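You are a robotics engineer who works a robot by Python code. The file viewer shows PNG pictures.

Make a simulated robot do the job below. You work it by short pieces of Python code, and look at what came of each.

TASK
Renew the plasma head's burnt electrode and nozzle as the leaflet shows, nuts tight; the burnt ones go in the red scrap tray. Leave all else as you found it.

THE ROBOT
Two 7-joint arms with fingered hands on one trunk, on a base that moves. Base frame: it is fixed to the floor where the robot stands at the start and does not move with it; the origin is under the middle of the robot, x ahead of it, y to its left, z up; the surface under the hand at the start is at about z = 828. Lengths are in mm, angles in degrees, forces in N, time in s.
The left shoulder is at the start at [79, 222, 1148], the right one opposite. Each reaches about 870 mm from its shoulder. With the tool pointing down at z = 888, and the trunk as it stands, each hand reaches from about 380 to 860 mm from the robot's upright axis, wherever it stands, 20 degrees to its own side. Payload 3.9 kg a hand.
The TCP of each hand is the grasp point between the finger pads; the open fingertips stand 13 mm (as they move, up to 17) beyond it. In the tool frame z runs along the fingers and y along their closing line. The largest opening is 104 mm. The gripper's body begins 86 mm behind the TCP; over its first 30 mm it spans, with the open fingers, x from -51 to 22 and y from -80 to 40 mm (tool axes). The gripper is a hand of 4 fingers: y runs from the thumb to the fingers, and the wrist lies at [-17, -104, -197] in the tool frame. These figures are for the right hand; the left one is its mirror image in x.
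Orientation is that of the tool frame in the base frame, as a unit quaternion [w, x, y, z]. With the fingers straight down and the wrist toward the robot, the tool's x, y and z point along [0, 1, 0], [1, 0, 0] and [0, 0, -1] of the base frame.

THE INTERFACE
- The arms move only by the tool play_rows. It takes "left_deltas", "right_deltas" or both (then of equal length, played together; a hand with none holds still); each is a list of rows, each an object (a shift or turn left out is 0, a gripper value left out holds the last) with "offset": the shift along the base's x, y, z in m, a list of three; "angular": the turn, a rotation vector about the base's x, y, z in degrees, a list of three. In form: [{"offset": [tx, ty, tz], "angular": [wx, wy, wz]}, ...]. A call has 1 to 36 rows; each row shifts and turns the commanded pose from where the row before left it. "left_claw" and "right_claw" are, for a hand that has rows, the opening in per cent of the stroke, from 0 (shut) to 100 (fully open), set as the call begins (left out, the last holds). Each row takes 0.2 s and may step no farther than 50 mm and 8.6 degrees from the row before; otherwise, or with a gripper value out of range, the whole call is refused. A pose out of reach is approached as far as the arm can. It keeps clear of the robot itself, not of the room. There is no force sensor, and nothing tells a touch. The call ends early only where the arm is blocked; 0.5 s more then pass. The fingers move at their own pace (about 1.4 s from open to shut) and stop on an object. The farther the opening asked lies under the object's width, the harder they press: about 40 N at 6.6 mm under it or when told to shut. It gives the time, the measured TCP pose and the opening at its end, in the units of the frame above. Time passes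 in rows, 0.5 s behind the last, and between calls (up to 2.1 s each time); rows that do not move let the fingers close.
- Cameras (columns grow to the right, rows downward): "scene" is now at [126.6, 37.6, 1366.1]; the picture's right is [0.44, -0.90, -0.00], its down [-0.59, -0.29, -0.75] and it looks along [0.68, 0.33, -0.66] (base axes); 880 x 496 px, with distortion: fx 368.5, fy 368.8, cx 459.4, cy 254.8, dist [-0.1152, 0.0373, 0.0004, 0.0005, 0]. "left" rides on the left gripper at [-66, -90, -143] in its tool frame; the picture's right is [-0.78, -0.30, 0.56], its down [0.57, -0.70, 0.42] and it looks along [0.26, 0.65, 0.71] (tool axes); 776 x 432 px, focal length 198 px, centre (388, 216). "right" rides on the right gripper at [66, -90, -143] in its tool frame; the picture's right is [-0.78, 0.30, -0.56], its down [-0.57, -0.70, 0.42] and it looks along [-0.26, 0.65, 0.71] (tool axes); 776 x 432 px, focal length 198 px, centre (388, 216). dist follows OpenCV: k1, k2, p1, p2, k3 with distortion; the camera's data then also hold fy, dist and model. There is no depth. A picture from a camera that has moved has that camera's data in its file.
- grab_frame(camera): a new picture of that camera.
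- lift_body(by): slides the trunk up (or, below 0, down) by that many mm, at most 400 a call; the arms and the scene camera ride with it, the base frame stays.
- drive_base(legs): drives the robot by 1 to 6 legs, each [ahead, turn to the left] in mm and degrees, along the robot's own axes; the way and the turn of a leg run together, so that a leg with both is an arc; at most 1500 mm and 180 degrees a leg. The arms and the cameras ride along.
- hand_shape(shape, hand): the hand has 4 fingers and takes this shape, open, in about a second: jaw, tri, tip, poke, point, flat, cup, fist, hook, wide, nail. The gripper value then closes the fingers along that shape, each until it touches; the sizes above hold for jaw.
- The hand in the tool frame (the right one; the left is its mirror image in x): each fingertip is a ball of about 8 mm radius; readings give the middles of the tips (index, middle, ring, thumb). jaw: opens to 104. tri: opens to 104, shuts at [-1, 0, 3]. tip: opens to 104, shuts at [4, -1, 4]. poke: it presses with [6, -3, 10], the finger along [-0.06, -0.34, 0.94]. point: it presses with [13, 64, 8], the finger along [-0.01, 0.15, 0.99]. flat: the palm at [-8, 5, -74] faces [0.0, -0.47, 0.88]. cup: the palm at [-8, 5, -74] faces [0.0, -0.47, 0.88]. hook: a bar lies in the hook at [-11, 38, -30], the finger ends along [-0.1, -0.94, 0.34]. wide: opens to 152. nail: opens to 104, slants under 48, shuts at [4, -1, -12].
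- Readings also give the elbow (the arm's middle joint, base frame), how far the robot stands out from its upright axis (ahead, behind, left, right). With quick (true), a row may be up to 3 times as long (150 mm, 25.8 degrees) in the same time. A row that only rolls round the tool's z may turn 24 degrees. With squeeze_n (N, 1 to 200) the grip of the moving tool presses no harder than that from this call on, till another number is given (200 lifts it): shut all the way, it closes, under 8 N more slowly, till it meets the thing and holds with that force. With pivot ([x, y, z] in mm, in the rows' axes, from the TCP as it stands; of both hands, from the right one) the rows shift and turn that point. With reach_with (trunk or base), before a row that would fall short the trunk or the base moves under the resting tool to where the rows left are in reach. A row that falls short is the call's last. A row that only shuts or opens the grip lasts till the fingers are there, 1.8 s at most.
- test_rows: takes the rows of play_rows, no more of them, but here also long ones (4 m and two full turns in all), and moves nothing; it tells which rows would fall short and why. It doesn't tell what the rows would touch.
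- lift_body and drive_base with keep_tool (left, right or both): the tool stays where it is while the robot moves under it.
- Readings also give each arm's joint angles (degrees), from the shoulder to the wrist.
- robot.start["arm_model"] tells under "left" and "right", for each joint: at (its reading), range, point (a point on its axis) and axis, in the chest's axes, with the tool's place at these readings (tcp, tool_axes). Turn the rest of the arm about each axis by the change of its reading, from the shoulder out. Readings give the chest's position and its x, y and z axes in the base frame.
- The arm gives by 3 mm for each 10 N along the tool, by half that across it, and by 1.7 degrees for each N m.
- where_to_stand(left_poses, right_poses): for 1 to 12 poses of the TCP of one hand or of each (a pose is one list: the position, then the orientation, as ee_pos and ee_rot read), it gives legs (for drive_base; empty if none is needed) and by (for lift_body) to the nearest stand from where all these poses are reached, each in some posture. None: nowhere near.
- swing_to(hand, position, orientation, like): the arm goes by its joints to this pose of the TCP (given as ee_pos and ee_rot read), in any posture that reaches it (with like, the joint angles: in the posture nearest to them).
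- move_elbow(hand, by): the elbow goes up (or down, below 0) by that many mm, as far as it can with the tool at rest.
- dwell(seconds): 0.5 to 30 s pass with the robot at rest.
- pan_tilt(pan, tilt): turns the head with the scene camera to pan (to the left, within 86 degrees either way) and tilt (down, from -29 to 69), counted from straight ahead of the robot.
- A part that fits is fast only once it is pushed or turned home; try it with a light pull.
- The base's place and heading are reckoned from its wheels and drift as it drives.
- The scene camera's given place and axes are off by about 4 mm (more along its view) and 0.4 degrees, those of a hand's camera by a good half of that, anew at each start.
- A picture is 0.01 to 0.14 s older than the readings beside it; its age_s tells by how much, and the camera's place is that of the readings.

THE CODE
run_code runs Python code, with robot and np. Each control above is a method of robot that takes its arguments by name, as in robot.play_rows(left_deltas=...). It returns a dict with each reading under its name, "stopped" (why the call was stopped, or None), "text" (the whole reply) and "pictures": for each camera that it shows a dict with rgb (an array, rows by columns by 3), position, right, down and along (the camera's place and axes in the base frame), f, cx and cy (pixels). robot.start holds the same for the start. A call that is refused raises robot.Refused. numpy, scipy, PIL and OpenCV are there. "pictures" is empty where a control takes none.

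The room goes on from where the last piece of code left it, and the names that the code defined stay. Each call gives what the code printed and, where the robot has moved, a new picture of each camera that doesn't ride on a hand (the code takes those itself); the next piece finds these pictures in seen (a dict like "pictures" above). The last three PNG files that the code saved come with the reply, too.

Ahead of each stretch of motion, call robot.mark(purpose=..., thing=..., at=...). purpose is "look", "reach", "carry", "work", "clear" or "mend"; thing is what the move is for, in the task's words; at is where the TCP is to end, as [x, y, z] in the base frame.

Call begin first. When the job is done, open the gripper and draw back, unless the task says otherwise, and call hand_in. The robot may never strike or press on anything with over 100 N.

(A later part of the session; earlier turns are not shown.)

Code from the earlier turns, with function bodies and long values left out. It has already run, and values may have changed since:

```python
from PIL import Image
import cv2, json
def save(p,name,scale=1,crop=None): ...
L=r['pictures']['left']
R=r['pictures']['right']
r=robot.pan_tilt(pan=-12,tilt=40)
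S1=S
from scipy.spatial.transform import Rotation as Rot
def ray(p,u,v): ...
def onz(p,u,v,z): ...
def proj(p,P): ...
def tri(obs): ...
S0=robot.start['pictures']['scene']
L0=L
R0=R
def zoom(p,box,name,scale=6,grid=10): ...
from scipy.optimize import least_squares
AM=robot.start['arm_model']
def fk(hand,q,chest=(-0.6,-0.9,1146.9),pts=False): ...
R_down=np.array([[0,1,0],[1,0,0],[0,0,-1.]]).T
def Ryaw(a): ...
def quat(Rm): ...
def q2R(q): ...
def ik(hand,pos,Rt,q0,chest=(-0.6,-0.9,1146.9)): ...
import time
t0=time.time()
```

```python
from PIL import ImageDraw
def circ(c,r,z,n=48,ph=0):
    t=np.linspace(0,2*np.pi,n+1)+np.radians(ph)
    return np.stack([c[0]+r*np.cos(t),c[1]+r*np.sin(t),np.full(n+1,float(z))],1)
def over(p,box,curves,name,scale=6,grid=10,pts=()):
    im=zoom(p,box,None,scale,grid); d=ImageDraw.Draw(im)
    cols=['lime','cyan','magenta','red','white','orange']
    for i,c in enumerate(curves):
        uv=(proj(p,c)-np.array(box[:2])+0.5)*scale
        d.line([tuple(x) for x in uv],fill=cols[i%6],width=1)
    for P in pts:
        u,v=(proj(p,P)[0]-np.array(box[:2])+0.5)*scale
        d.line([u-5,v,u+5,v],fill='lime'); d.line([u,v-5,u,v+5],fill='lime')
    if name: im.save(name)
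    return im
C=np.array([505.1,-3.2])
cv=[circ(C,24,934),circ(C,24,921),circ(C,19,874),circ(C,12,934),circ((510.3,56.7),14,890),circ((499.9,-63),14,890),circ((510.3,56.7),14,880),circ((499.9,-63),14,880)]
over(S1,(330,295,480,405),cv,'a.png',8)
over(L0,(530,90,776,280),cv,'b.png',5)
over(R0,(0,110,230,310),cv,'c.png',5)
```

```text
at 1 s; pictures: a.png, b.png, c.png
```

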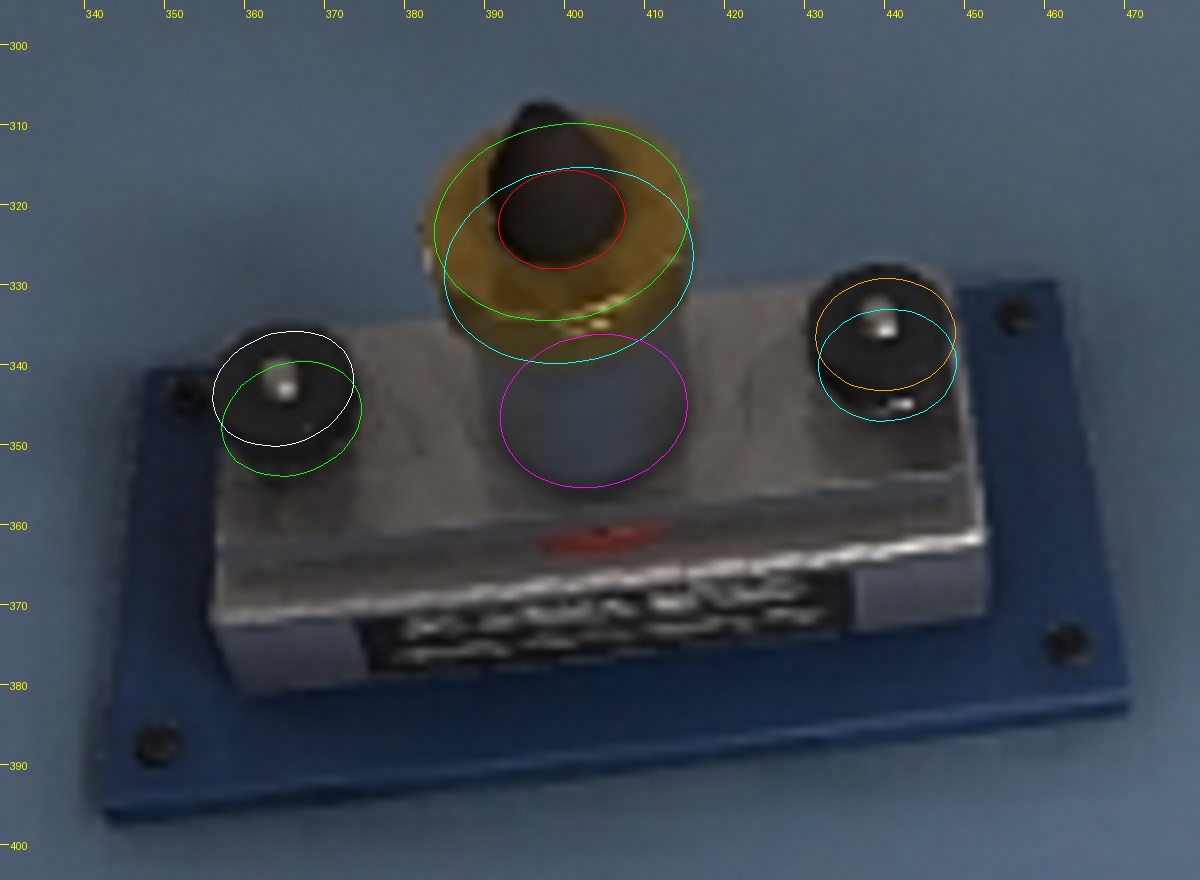

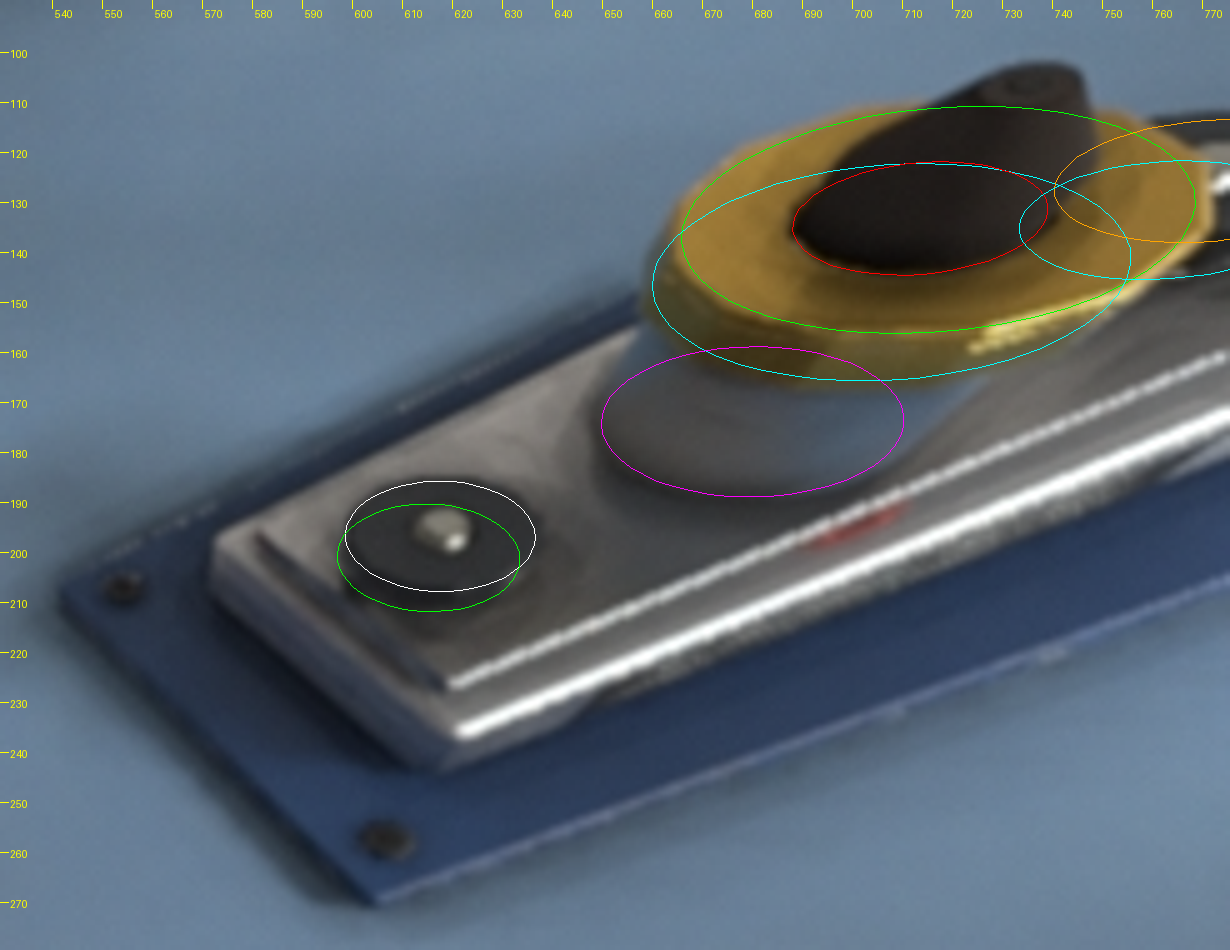

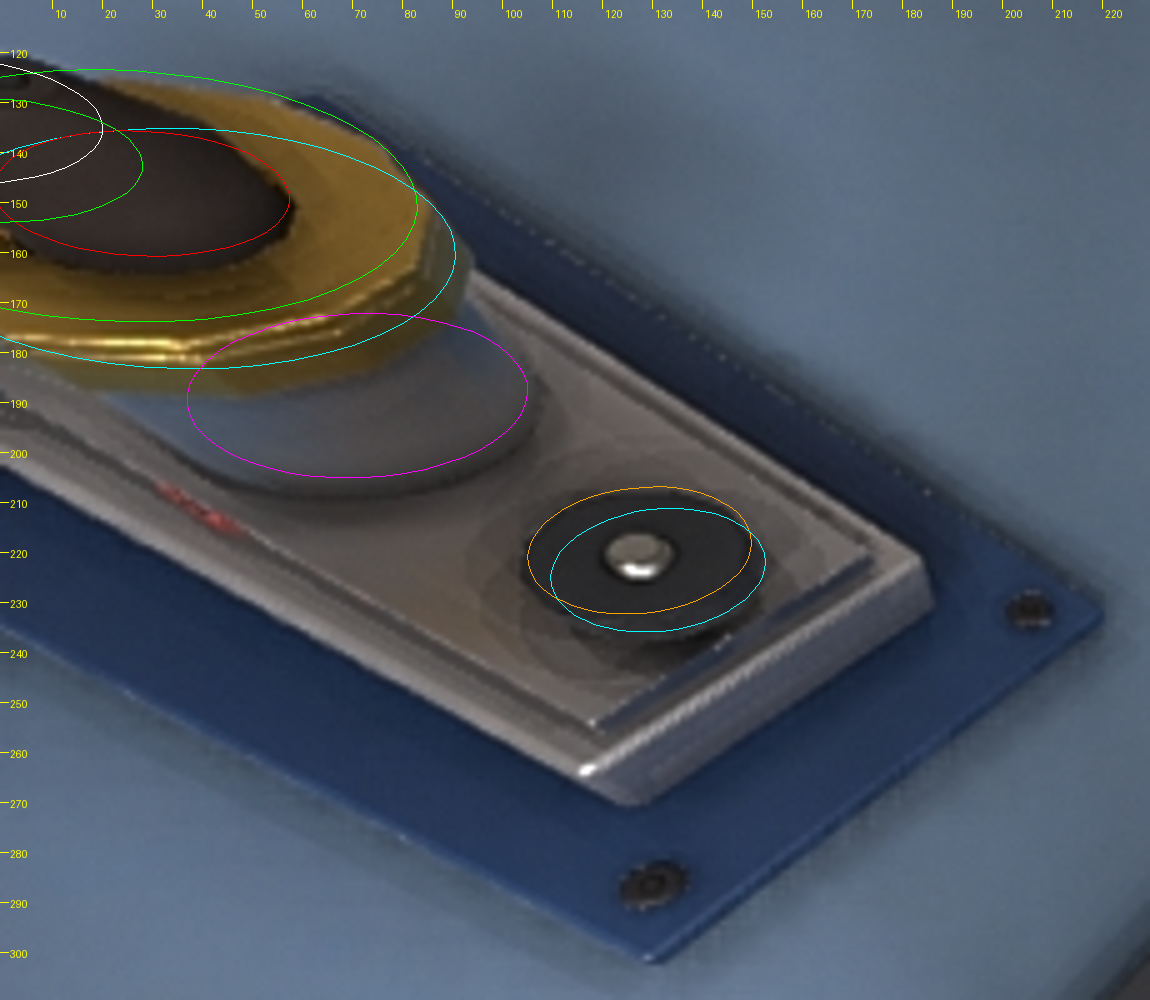

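```python
cmd={h:[np.array(robot.start[h+'_ee_pos'],float),R_down.copy()] for h in ('left','right')}
last=r; LOG=[]
def mkrows(p0,R0_,wps,vmax=30,wmax=8.0,ease=True):
    # wps: list of (pos,R[,vmax[,wmax]]) ; straight segments
    rows=[];p=np.array(p0,float);Rc=R0_
    for w in wps:
        p1=np.array(w[0],float);R1=w[1]; v=w[2] if len(w)>2 else vmax; wm=w[3] if len(w)>3 else wmax
        rv=Rot.from_matrix(R1@Rc.T).as_rotvec(degrees=True)
        n=max(1,int(np.ceil(max(np.linalg.norm(p1-p)/v,np.linalg.norm(rv)/wm)-1e-6)))
        for i in range(n): rows.append({'offset':[float(x) for x in (p1-p)/n/1000],'angular':[float(x) for x in rv/n]})
        p=p1;Rc=R1
    return rows
def advance(h,rows):
    for w in rows:
        cmd[h][0]=cmd[h][0]+np.array(w.get('offset',[0,0,0]))*1000
        cmd[h][1]=Rot.from_rotvec(w.get('angular',[0,0,0]),degrees=True).as_matrix()@cmd[h][1]
def yawof(Rm): return np.degrees(np.arctan2(Rm[1,1],Rm[0,1]))
def tips(h,r=None):
    r=r or last; return np.array(r[h+'_ee_pos'])+np.array(r[h+'_fingertips'])@q2R(r[h+'_ee_rot']).T
def show(h,r=None):
    r=r or last; Rm=q2R(r[h+'_ee_rot'])
    print(h,'t',r['t'],'pos',r[h+'_ee_pos'],'err',np.array(r[h+'_ee_pos'])-cmd[h][0],'yaw %.1f'%yawof(Rm),'rerr',Rot.from_matrix(Rm@cmd[h][1].T).as_rotvec(degrees=True),'w',r[h+'_grip_width'],'stop',r['stopped'])
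    print('   tips',r[h+'_fingertips'],'q',r[h+'_joint angles'],'chestz',r['chest position'][2])
def play(h,rows,claw=None,quiet=False,**kw):
    global last
    a={h+'_deltas':rows}
    if claw is not None: a[h+'_claw']=float(claw)
    last=robot.play_rows(**a,**kw); advance(h,rows); LOG.append({k:v for k,v in last.items() if k not in('pictures',)})
    if last['stopped']: print('STOPPED',last['text'])
    if not quiet: show(h)
    return last
def go(h,wps,claw=None,vmax=30,wmax=8.0,quiet=False,**kw):
    rows=mkrows(cmd[h][0],cmd[h][1],wps,vmax,wmax)
    while len(rows)>36:
        play(h,rows[:36],claw,True,**kw); rows=rows[36:]; claw=None
        if last['stopped']: return last
    return play(h,rows,claw,quiet,**kw)
def test(h,wps):
    rows=mkrows(cmd[h][0],cmd[h][1],wps,1000,60)
    t=robot.test_rows(**{h+'_deltas':rows}); print(t['text']); return t
def grab(c): return robot.grab_frame(camera=c)['pictures'][c]
P=lambda c,z: np.array([c[0],c[1],z],float)
t=test('right',[(P(C,1000),Ryaw(5)),(P(C,926),Ryaw(5)),(P(C,926),Ryaw(80)),(P(C,926),Ryaw(155)),(P(C,926),Ryaw(185))])
t=test('right',[(P(C,1000),Ryaw(0)),(P(C,926),Ryaw(-20)),(P(C,926),Ryaw(80)),(P(C,926),Ryaw(160))])
t=test('right',[(P((500,-63),1000),Ryaw(0)),(P((500,-63),884),Ryaw(-5)),(P((500,-63),884),Ryaw(-50)),(P((500,-63),884),Ryaw(60))])
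```

```text
every row is in reach
right fingertips at the last pose, as now bent (base frame): [[447.0, -19.0, 923.0], [444.0, 4.0, 922.0], [443.0, 28.0, 926.0], [565.0, 3.0, 925.0]]
every row is in reach
right fingertips at the last pose, as now bent (base frame): [[445.0, 7.0, 923.0], [452.0, 29.0, 922.0], [461.0, 51.0, 926.0], [561.0, -22.0, 925.0]]
every row is in reach
right fingertips at the last pose, as now bent (base frame): [[519.0, -5.0, 881.0], [539.0, -15.0, 880.0], [560.0, -28.0, 884.0], [470.0, -114.0, 883.0]]
at 1 s; pictures: scene
```

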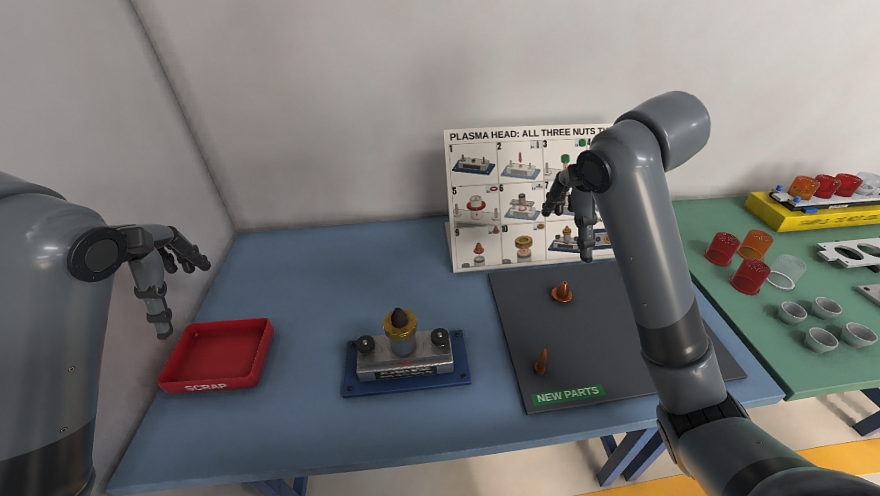

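```python
robot.mark(purpose="reach",thing="brass nozzle nut",at=[505,-3,926])
last=robot.hand_shape(shape='tri',hand='right'); show('right')
go('right',[(P(C,990),Ryaw(0))],claw=72,vmax=35)
R1=grab('right'); L1=grab('left'); S2=grab('scene')
save(R1,'r.png',2); save(L1,'l.png',2); save(S2,'s.png',2)
```

```text
right t 2.3 pos [539.5, -278.3, 1036.4] err [0. 0. 0.] yaw 0.0 rerr [ 0.   -0.16  0.  ] w 103.8 stop None
   tips [[12.6, 59.4, 3.3], [-11.6, 59.8, 3.6], [-29.6, -7.9, -49.2], [0.2, -60.2, 1.0]] q [29.5, 27.6, 2.4, 125.6, 27.0, -114.7, 21.7] chestz 1146.9
right t 4.6 pos [506.4, -1.0, 990.1] err [1.3 2.2 0.1] yaw -0.2 rerr [-0.24  0.08 -0.16] w 77.0 stop None
   tips [[11.5, 44.8, 3.6], [-11.4, 45.0, 3.6], [-29.7, -6.7, -53.4], [0.4, -46.0, 2.8]] q [56.4, 36.0, -52.5, 126.0, 35.5, -106.7, 78.5] chestz 1146.4
at 5 s; pictures: scene, r.png, l.png, s.png
```

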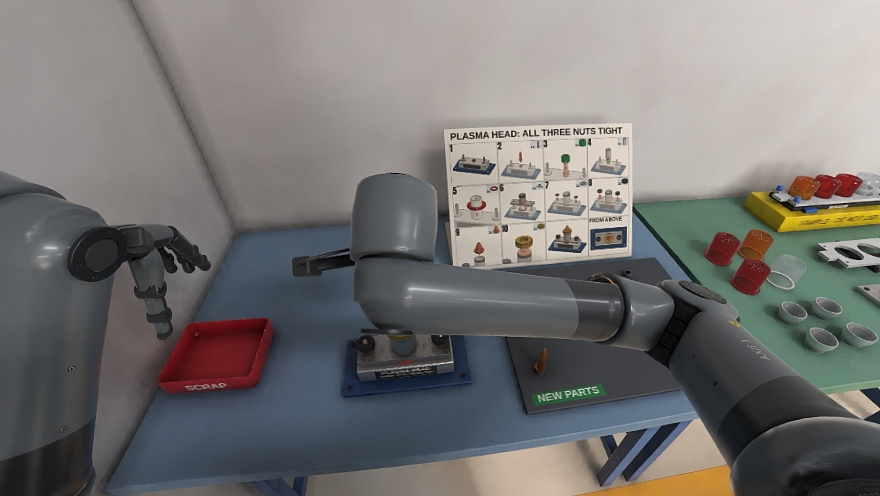

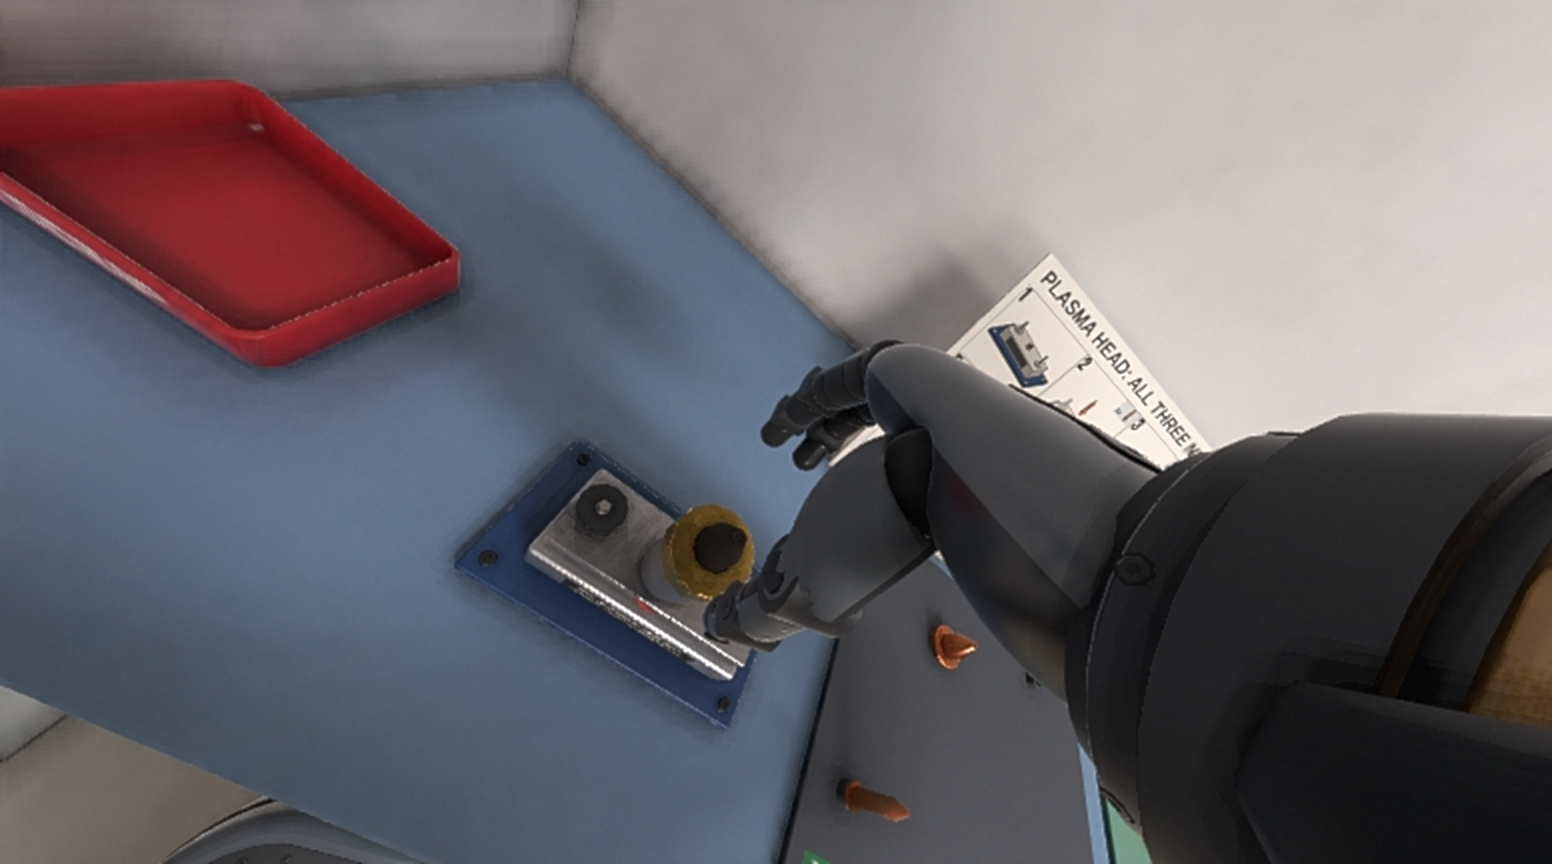

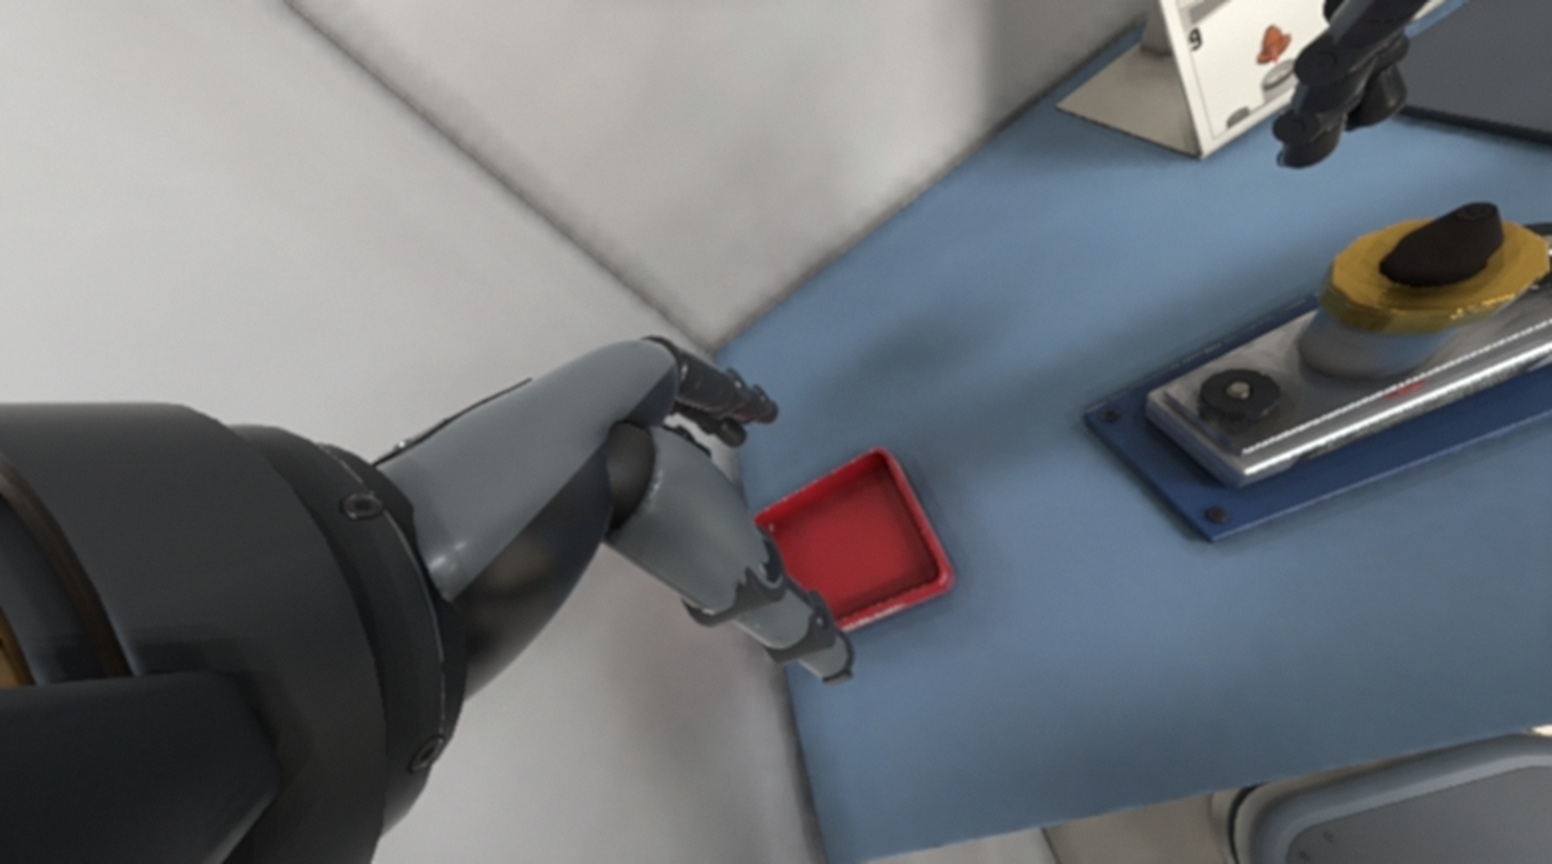

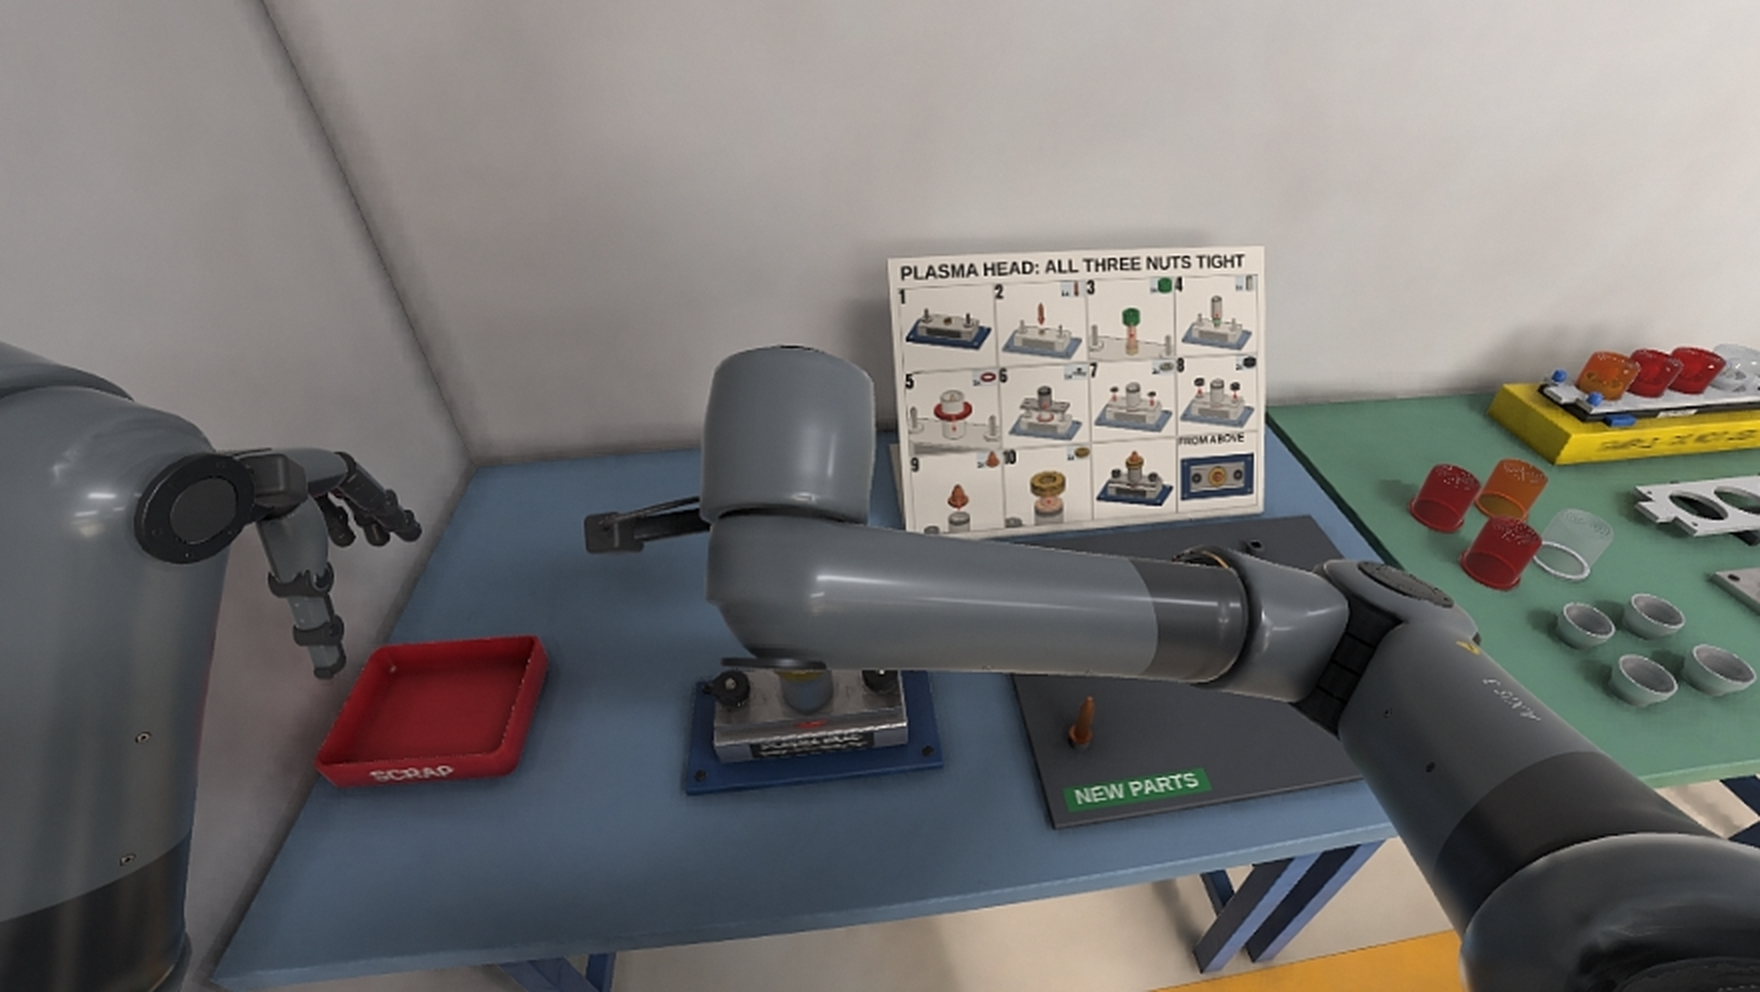

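```python
ims=[grab('scene')['rgb'].astype(float) for i in range(4)]
S2m=dict(S2); S2m['rgb']=np.mean(ims,0).astype(np.uint8)
zoom(S2m,(535,130,640,262),'a.png',10,0)
zoom(R1,(220,210,390,370),'b.png',7)
zoom(R1,(400,295,540,420),'c.png',8)
```

```text
at 5 s; pictures: a.png, b.png, c.png
```

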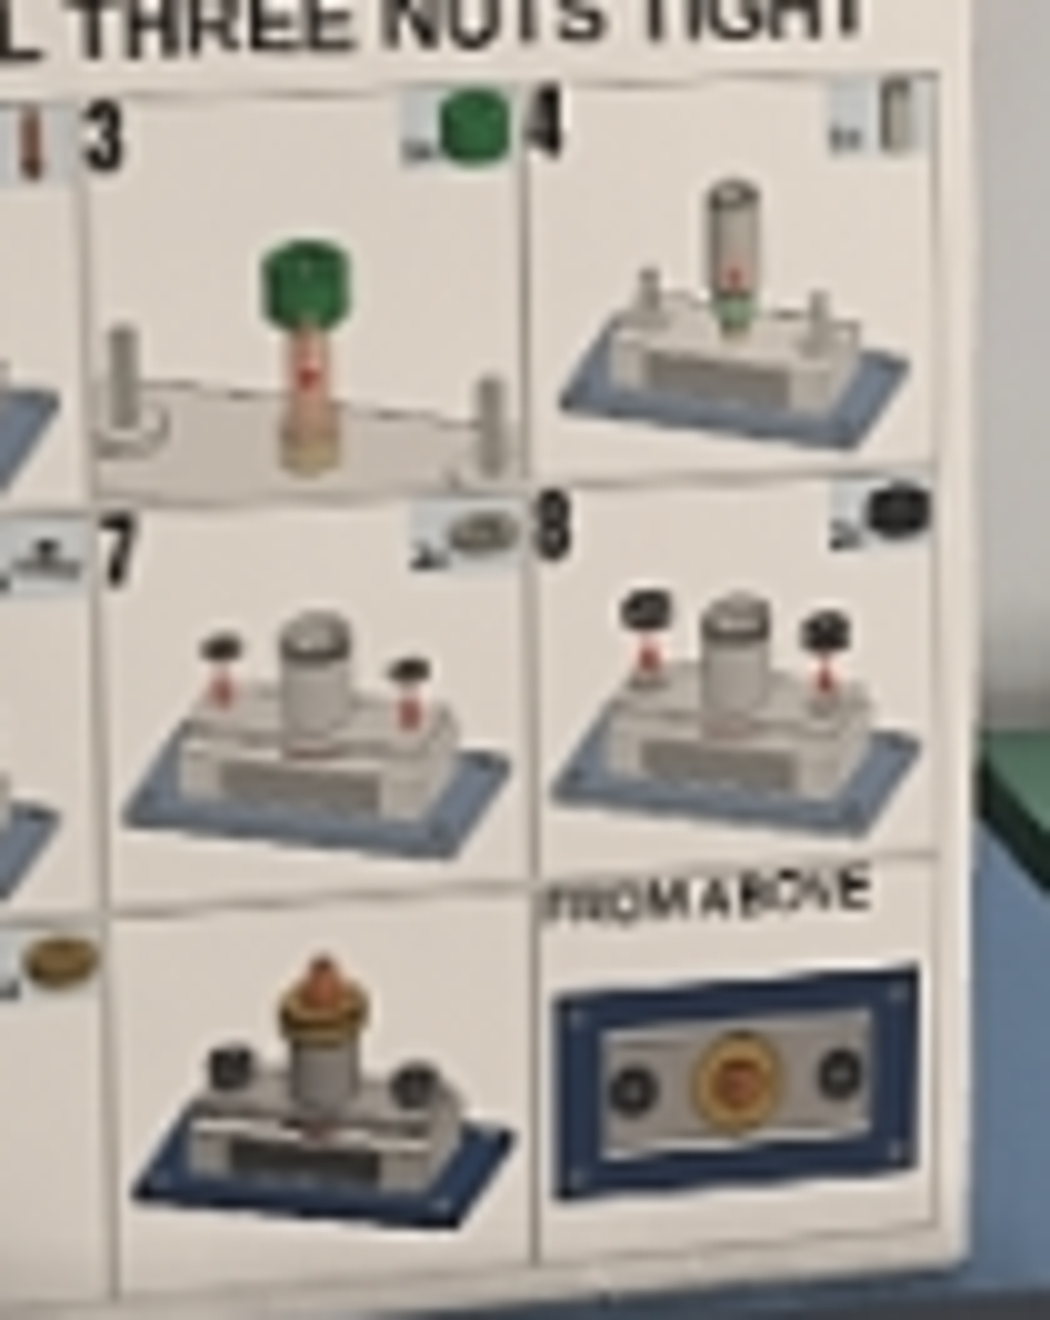

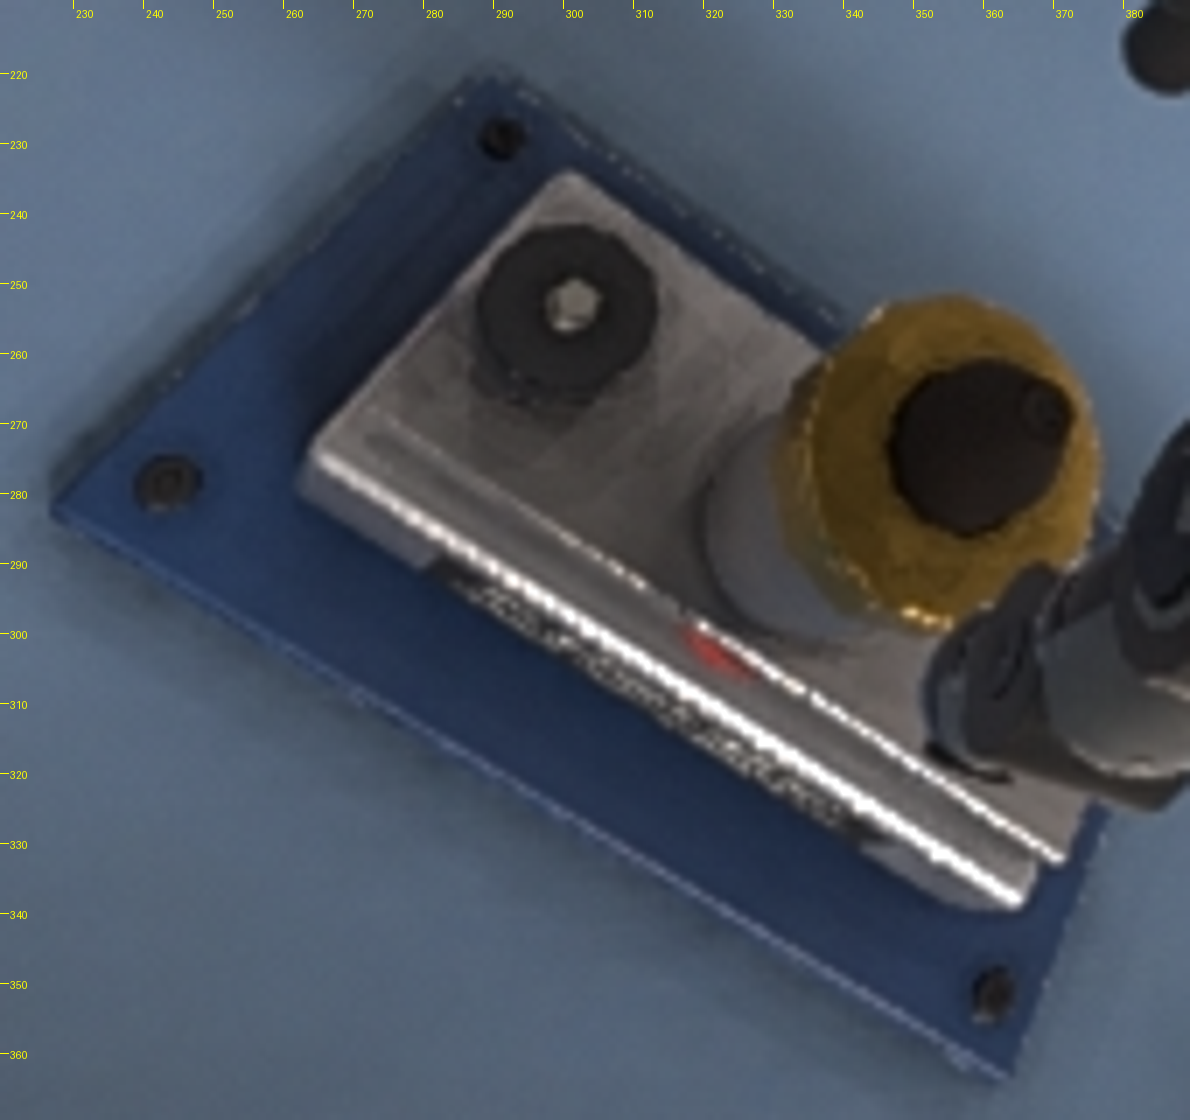

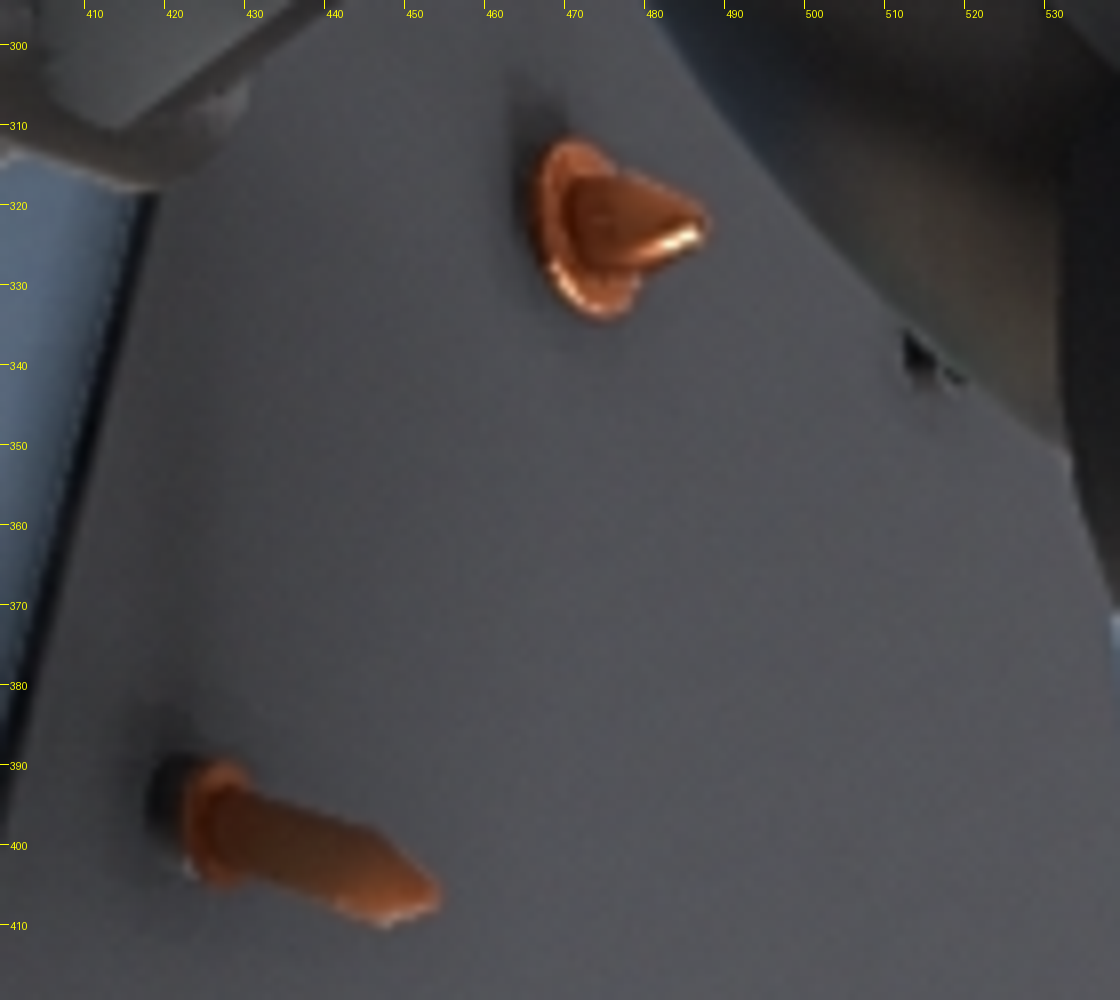

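```python
CAL={c:np.zeros(6) for c in('scene','left','right')}
def corr(p,cam,x=None):
    x=CAL[cam] if x is None else x
    B=np.stack([p['right'],p['down'],p['along']],1)
    U,_,Vt=np.linalg.svd(B); B=U@Vt
    B2=B@Rot.from_rotvec(np.radians(x[3:])).as_matrix()
    q=dict(p); q['position']=np.array(p['position'])+B@x[:3]; q['right'],q['down'],q['along']=B2.T
    if cam!='scene': q['cx']=p['cx']-.5; q['cy']=p['cy']-.5
    return q
OBS=[]
def addobs(p,cam,d):
    OBS.append((p,cam,d))
addobs(R1,'right',dict(scrFL=(243.5,278.4),scrBL=(291.3,229.3),scrFR=(361.4,351.6),studL=(301.6,253),tip=(369,268)))
addobs(S1,'scene',dict(scrFL=(349,387.7),scrBL=(352.7,344),scrFR=(462.7,375),scrBR=(456.3,334),studL=(364.4,341),studR=(439,333.5),tip=(397.3,308.5)))
addobs(S0,'scene',dict(scrFL=(519,364),scrBL=(538.2,328.5),scrFR=(630.5,416),scrBR=(642,372),studL=(553.2,332),studR=(628,363.7),tip=(601,319.5)))
addobs(L0,'left',dict(scrFL=(606.5,257.3),scrBL=(554,207),studL=(618,194.5),tip=(734,107)))
addobs(R0,'right',dict(scrFR=(130,286),scrBR=(205.5,231),studR=(127,219.5),tip=(1,125)))
HP=np.array([505,-3,-5,835,42.5,93,895,60,961.])
def headpts(h):
    cx,cy,th,zs,a,b,zst,d,zt=h; Rm=Rot.from_euler('z',th,degrees=True).as_matrix(); c=np.array([cx,cy,0])
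    f=lambda x,y,z: Rm@np.array([x,y,z])+c
    return dict(scrFL=f(-a,b,zs),scrBL=f(a,b,zs),scrFR=f(-a,-b,zs),scrBR=f(a,-b,zs),studL=f(0,d,zst),studR=f(0,-d,zst),tip=f(0,0,zt))
def BA(verbose=True,sp=0.35,sr=0.06):
    global HP,PE
    n=len(OBS)
    def f(x):
        cal=dict(scene=x[:6],left=x[6:12],right=x[12:18]); pts=headpts(x[18:27]); res=[]
        for i,(p,cam,d) in enumerate(OBS):
            e=x[27+6*i:33+6*i]
            q=corr(p,cam,cal[cam]+e)
            res+=list(((proj(q,[pts[k] for k in d])-np.array(list(d.values())))/0.4).ravel())
        nn=len(res)
        res+=list(x[:6]/[3,3,4,.3,.3,.3])+list(x[6:12]/[1.6,1.6,2.2,.18,.18,.18])+list(x[12:18]/[1.6,1.6,2.2,.18,.18,.18])
        res+=list((x[27:].reshape(-1,6)/[sp,sp,sp,sr,sr,sr]).ravel())
        return np.array(res)
    x0=np.r_[CAL['scene'],CAL['left'],CAL['right'],HP,np.zeros(6*n)]
    s=least_squares(f,x0,loss='soft_l1',f_scale=2)
    CAL['scene'],CAL['left'],CAL['right']=s.x[:6],s.x[6:12],s.x[12:18]; HP=s.x[18:27]; PE=s.x[27:].reshape(-1,6)
    sd=np.sqrt(np.diag(np.linalg.inv(s.jac.T@s.jac)))
    if verbose:
        print(CAL); print('HP',HP,'sd',sd[18:27]); m=sum(2*len(d) for _,_,d in OBS); print('rms px',0.4*np.sqrt(np.mean(s.fun[:m]**2)),'max',0.4*abs(s.fun[:m]).max())
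BA()
print(R1['position'], headpts(HP))
```

```text
{'scene': array([ 1.03,  3.12, -2.64, -0.05,  0.18,  0.07]), 'left': array([ 0.77,  1.05, -0.74, -0.23,  0.11, -0.03]), 'right': array([ 0.19, -1.29, -0.81,  0.15,  0.02, -0.23])}
HP [503.07  -3.81  -4.37 831.4   42.96  92.65 891.71  59.59 959.98] sd [1.35 1.23 0.14 1.8  0.19 0.29 1.69 0.26 1.54]
rms px 0.18110957690615295 max 0.4773485772842605
[ 415.5   64.1 1133.1] {'scrFL': array([467.28,  91.84, 831.4 ]), 'scrBL': array([552.96,  85.3 , 831.4 ]), 'scrFR': array([453.17, -92.93, 831.4 ]), 'scrBR': array([538.85, -99.47, 831.4 ]), 'studL': array([507.6 ,  55.6 , 891.71]), 'studR': array([498.53, -63.23, 891.71]), 'tip': array([503.07,  -3.81, 959.98])}
at 5 s; pictures: none, as the robot has not moved
```

```python
C=np.array([504,-3.5])
go('right',[(P(C,931),Ryaw(0))],vmax=15)
R2=grab('right'); L2=grab('left')
zoom(R2,(270,170,460,350),'a.png',6); zoom(L2,(600,20,776,200),'b.png',6)
```

```text
right t 5.9 pos [504.0, -1.5, 929.1] err [ 0.   2.  -1.9] yaw 0.0 rerr [0. 0. 0.] w 77.0 stop None
   tips [[11.5, 44.8, 3.6], [-11.4, 45.0, 3.6], [-29.7, -6.7, -53.4], [0.4, -46.0, 2.8]] q [50.8, 36.8, -58.7, 125.3, 27.9, -100.5, 79.8] chestz 1146.5
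at 6 s; pictures: scene, a.png, b.png
```

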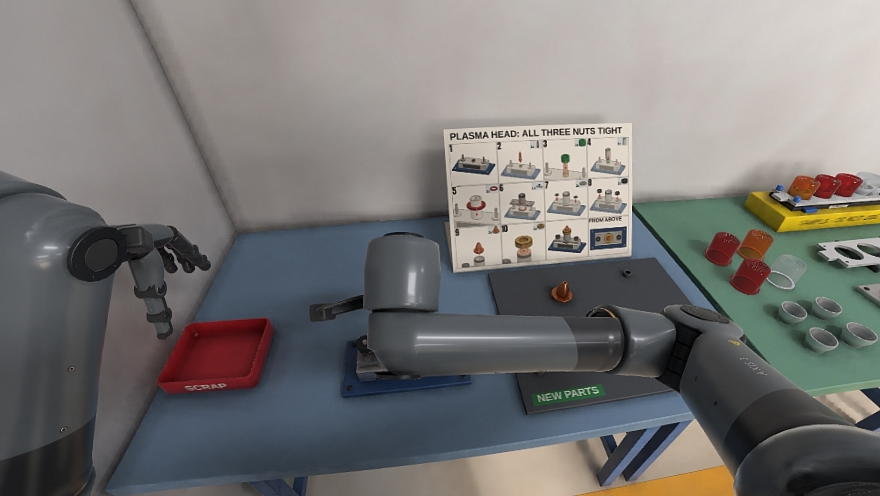

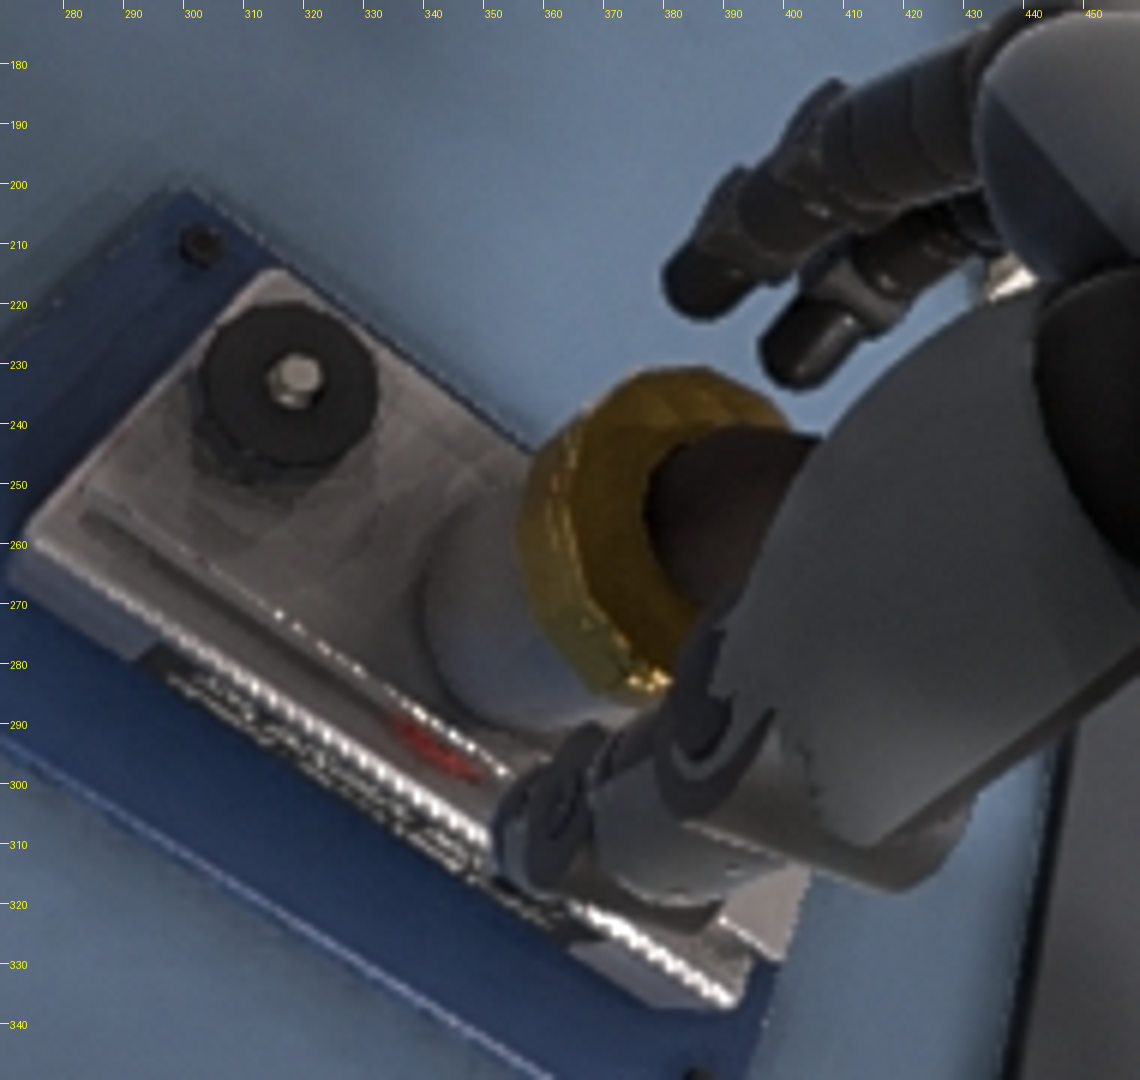

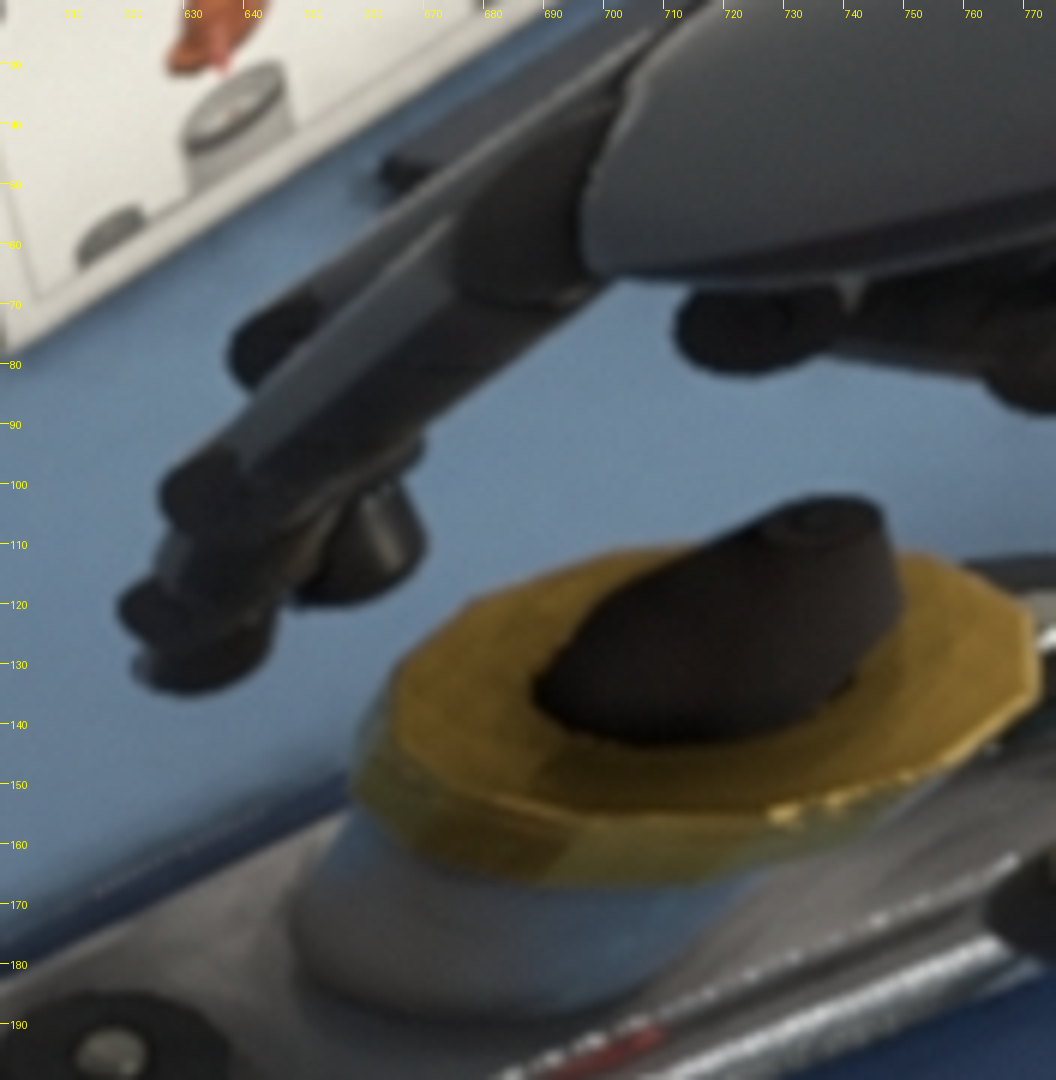

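```python
def ball(p,X,r=8):
    d=np.array(X)-p['position']; d/=np.linalg.norm(d); a=np.cross(d,[0.3,0.2,1]); a/=np.linalg.norm(a); b=np.cross(d,a)
    t=np.linspace(0,2*np.pi,33); return X+r*(np.outer(np.cos(t),a)+np.outer(np.sin(t),b))
zoom(R2,(220,190,410,380),'c.png',6)
T=tips('right'); print(T)
for p,cam,box,nm in ((R2,'right',(330,190,440,330),'a.png'),(L2,'left',(600,60,776,200),'b.png')):
    q=corr(p,cam)
    over(q,box,[ball(q,x,7) for x in T]+[circ(HP[:2],25,932),circ(HP[:2],25,919),circ(HP[:2],20.5,871)],nm,7)
```

```text
[[548.8  10.  925.5]
 [549.  -12.9 925.5]
 [497.3 -31.2 982.5]
 [458.   -1.1 926.3]]
at 6 s; pictures: c.png, a.png, b.png
```

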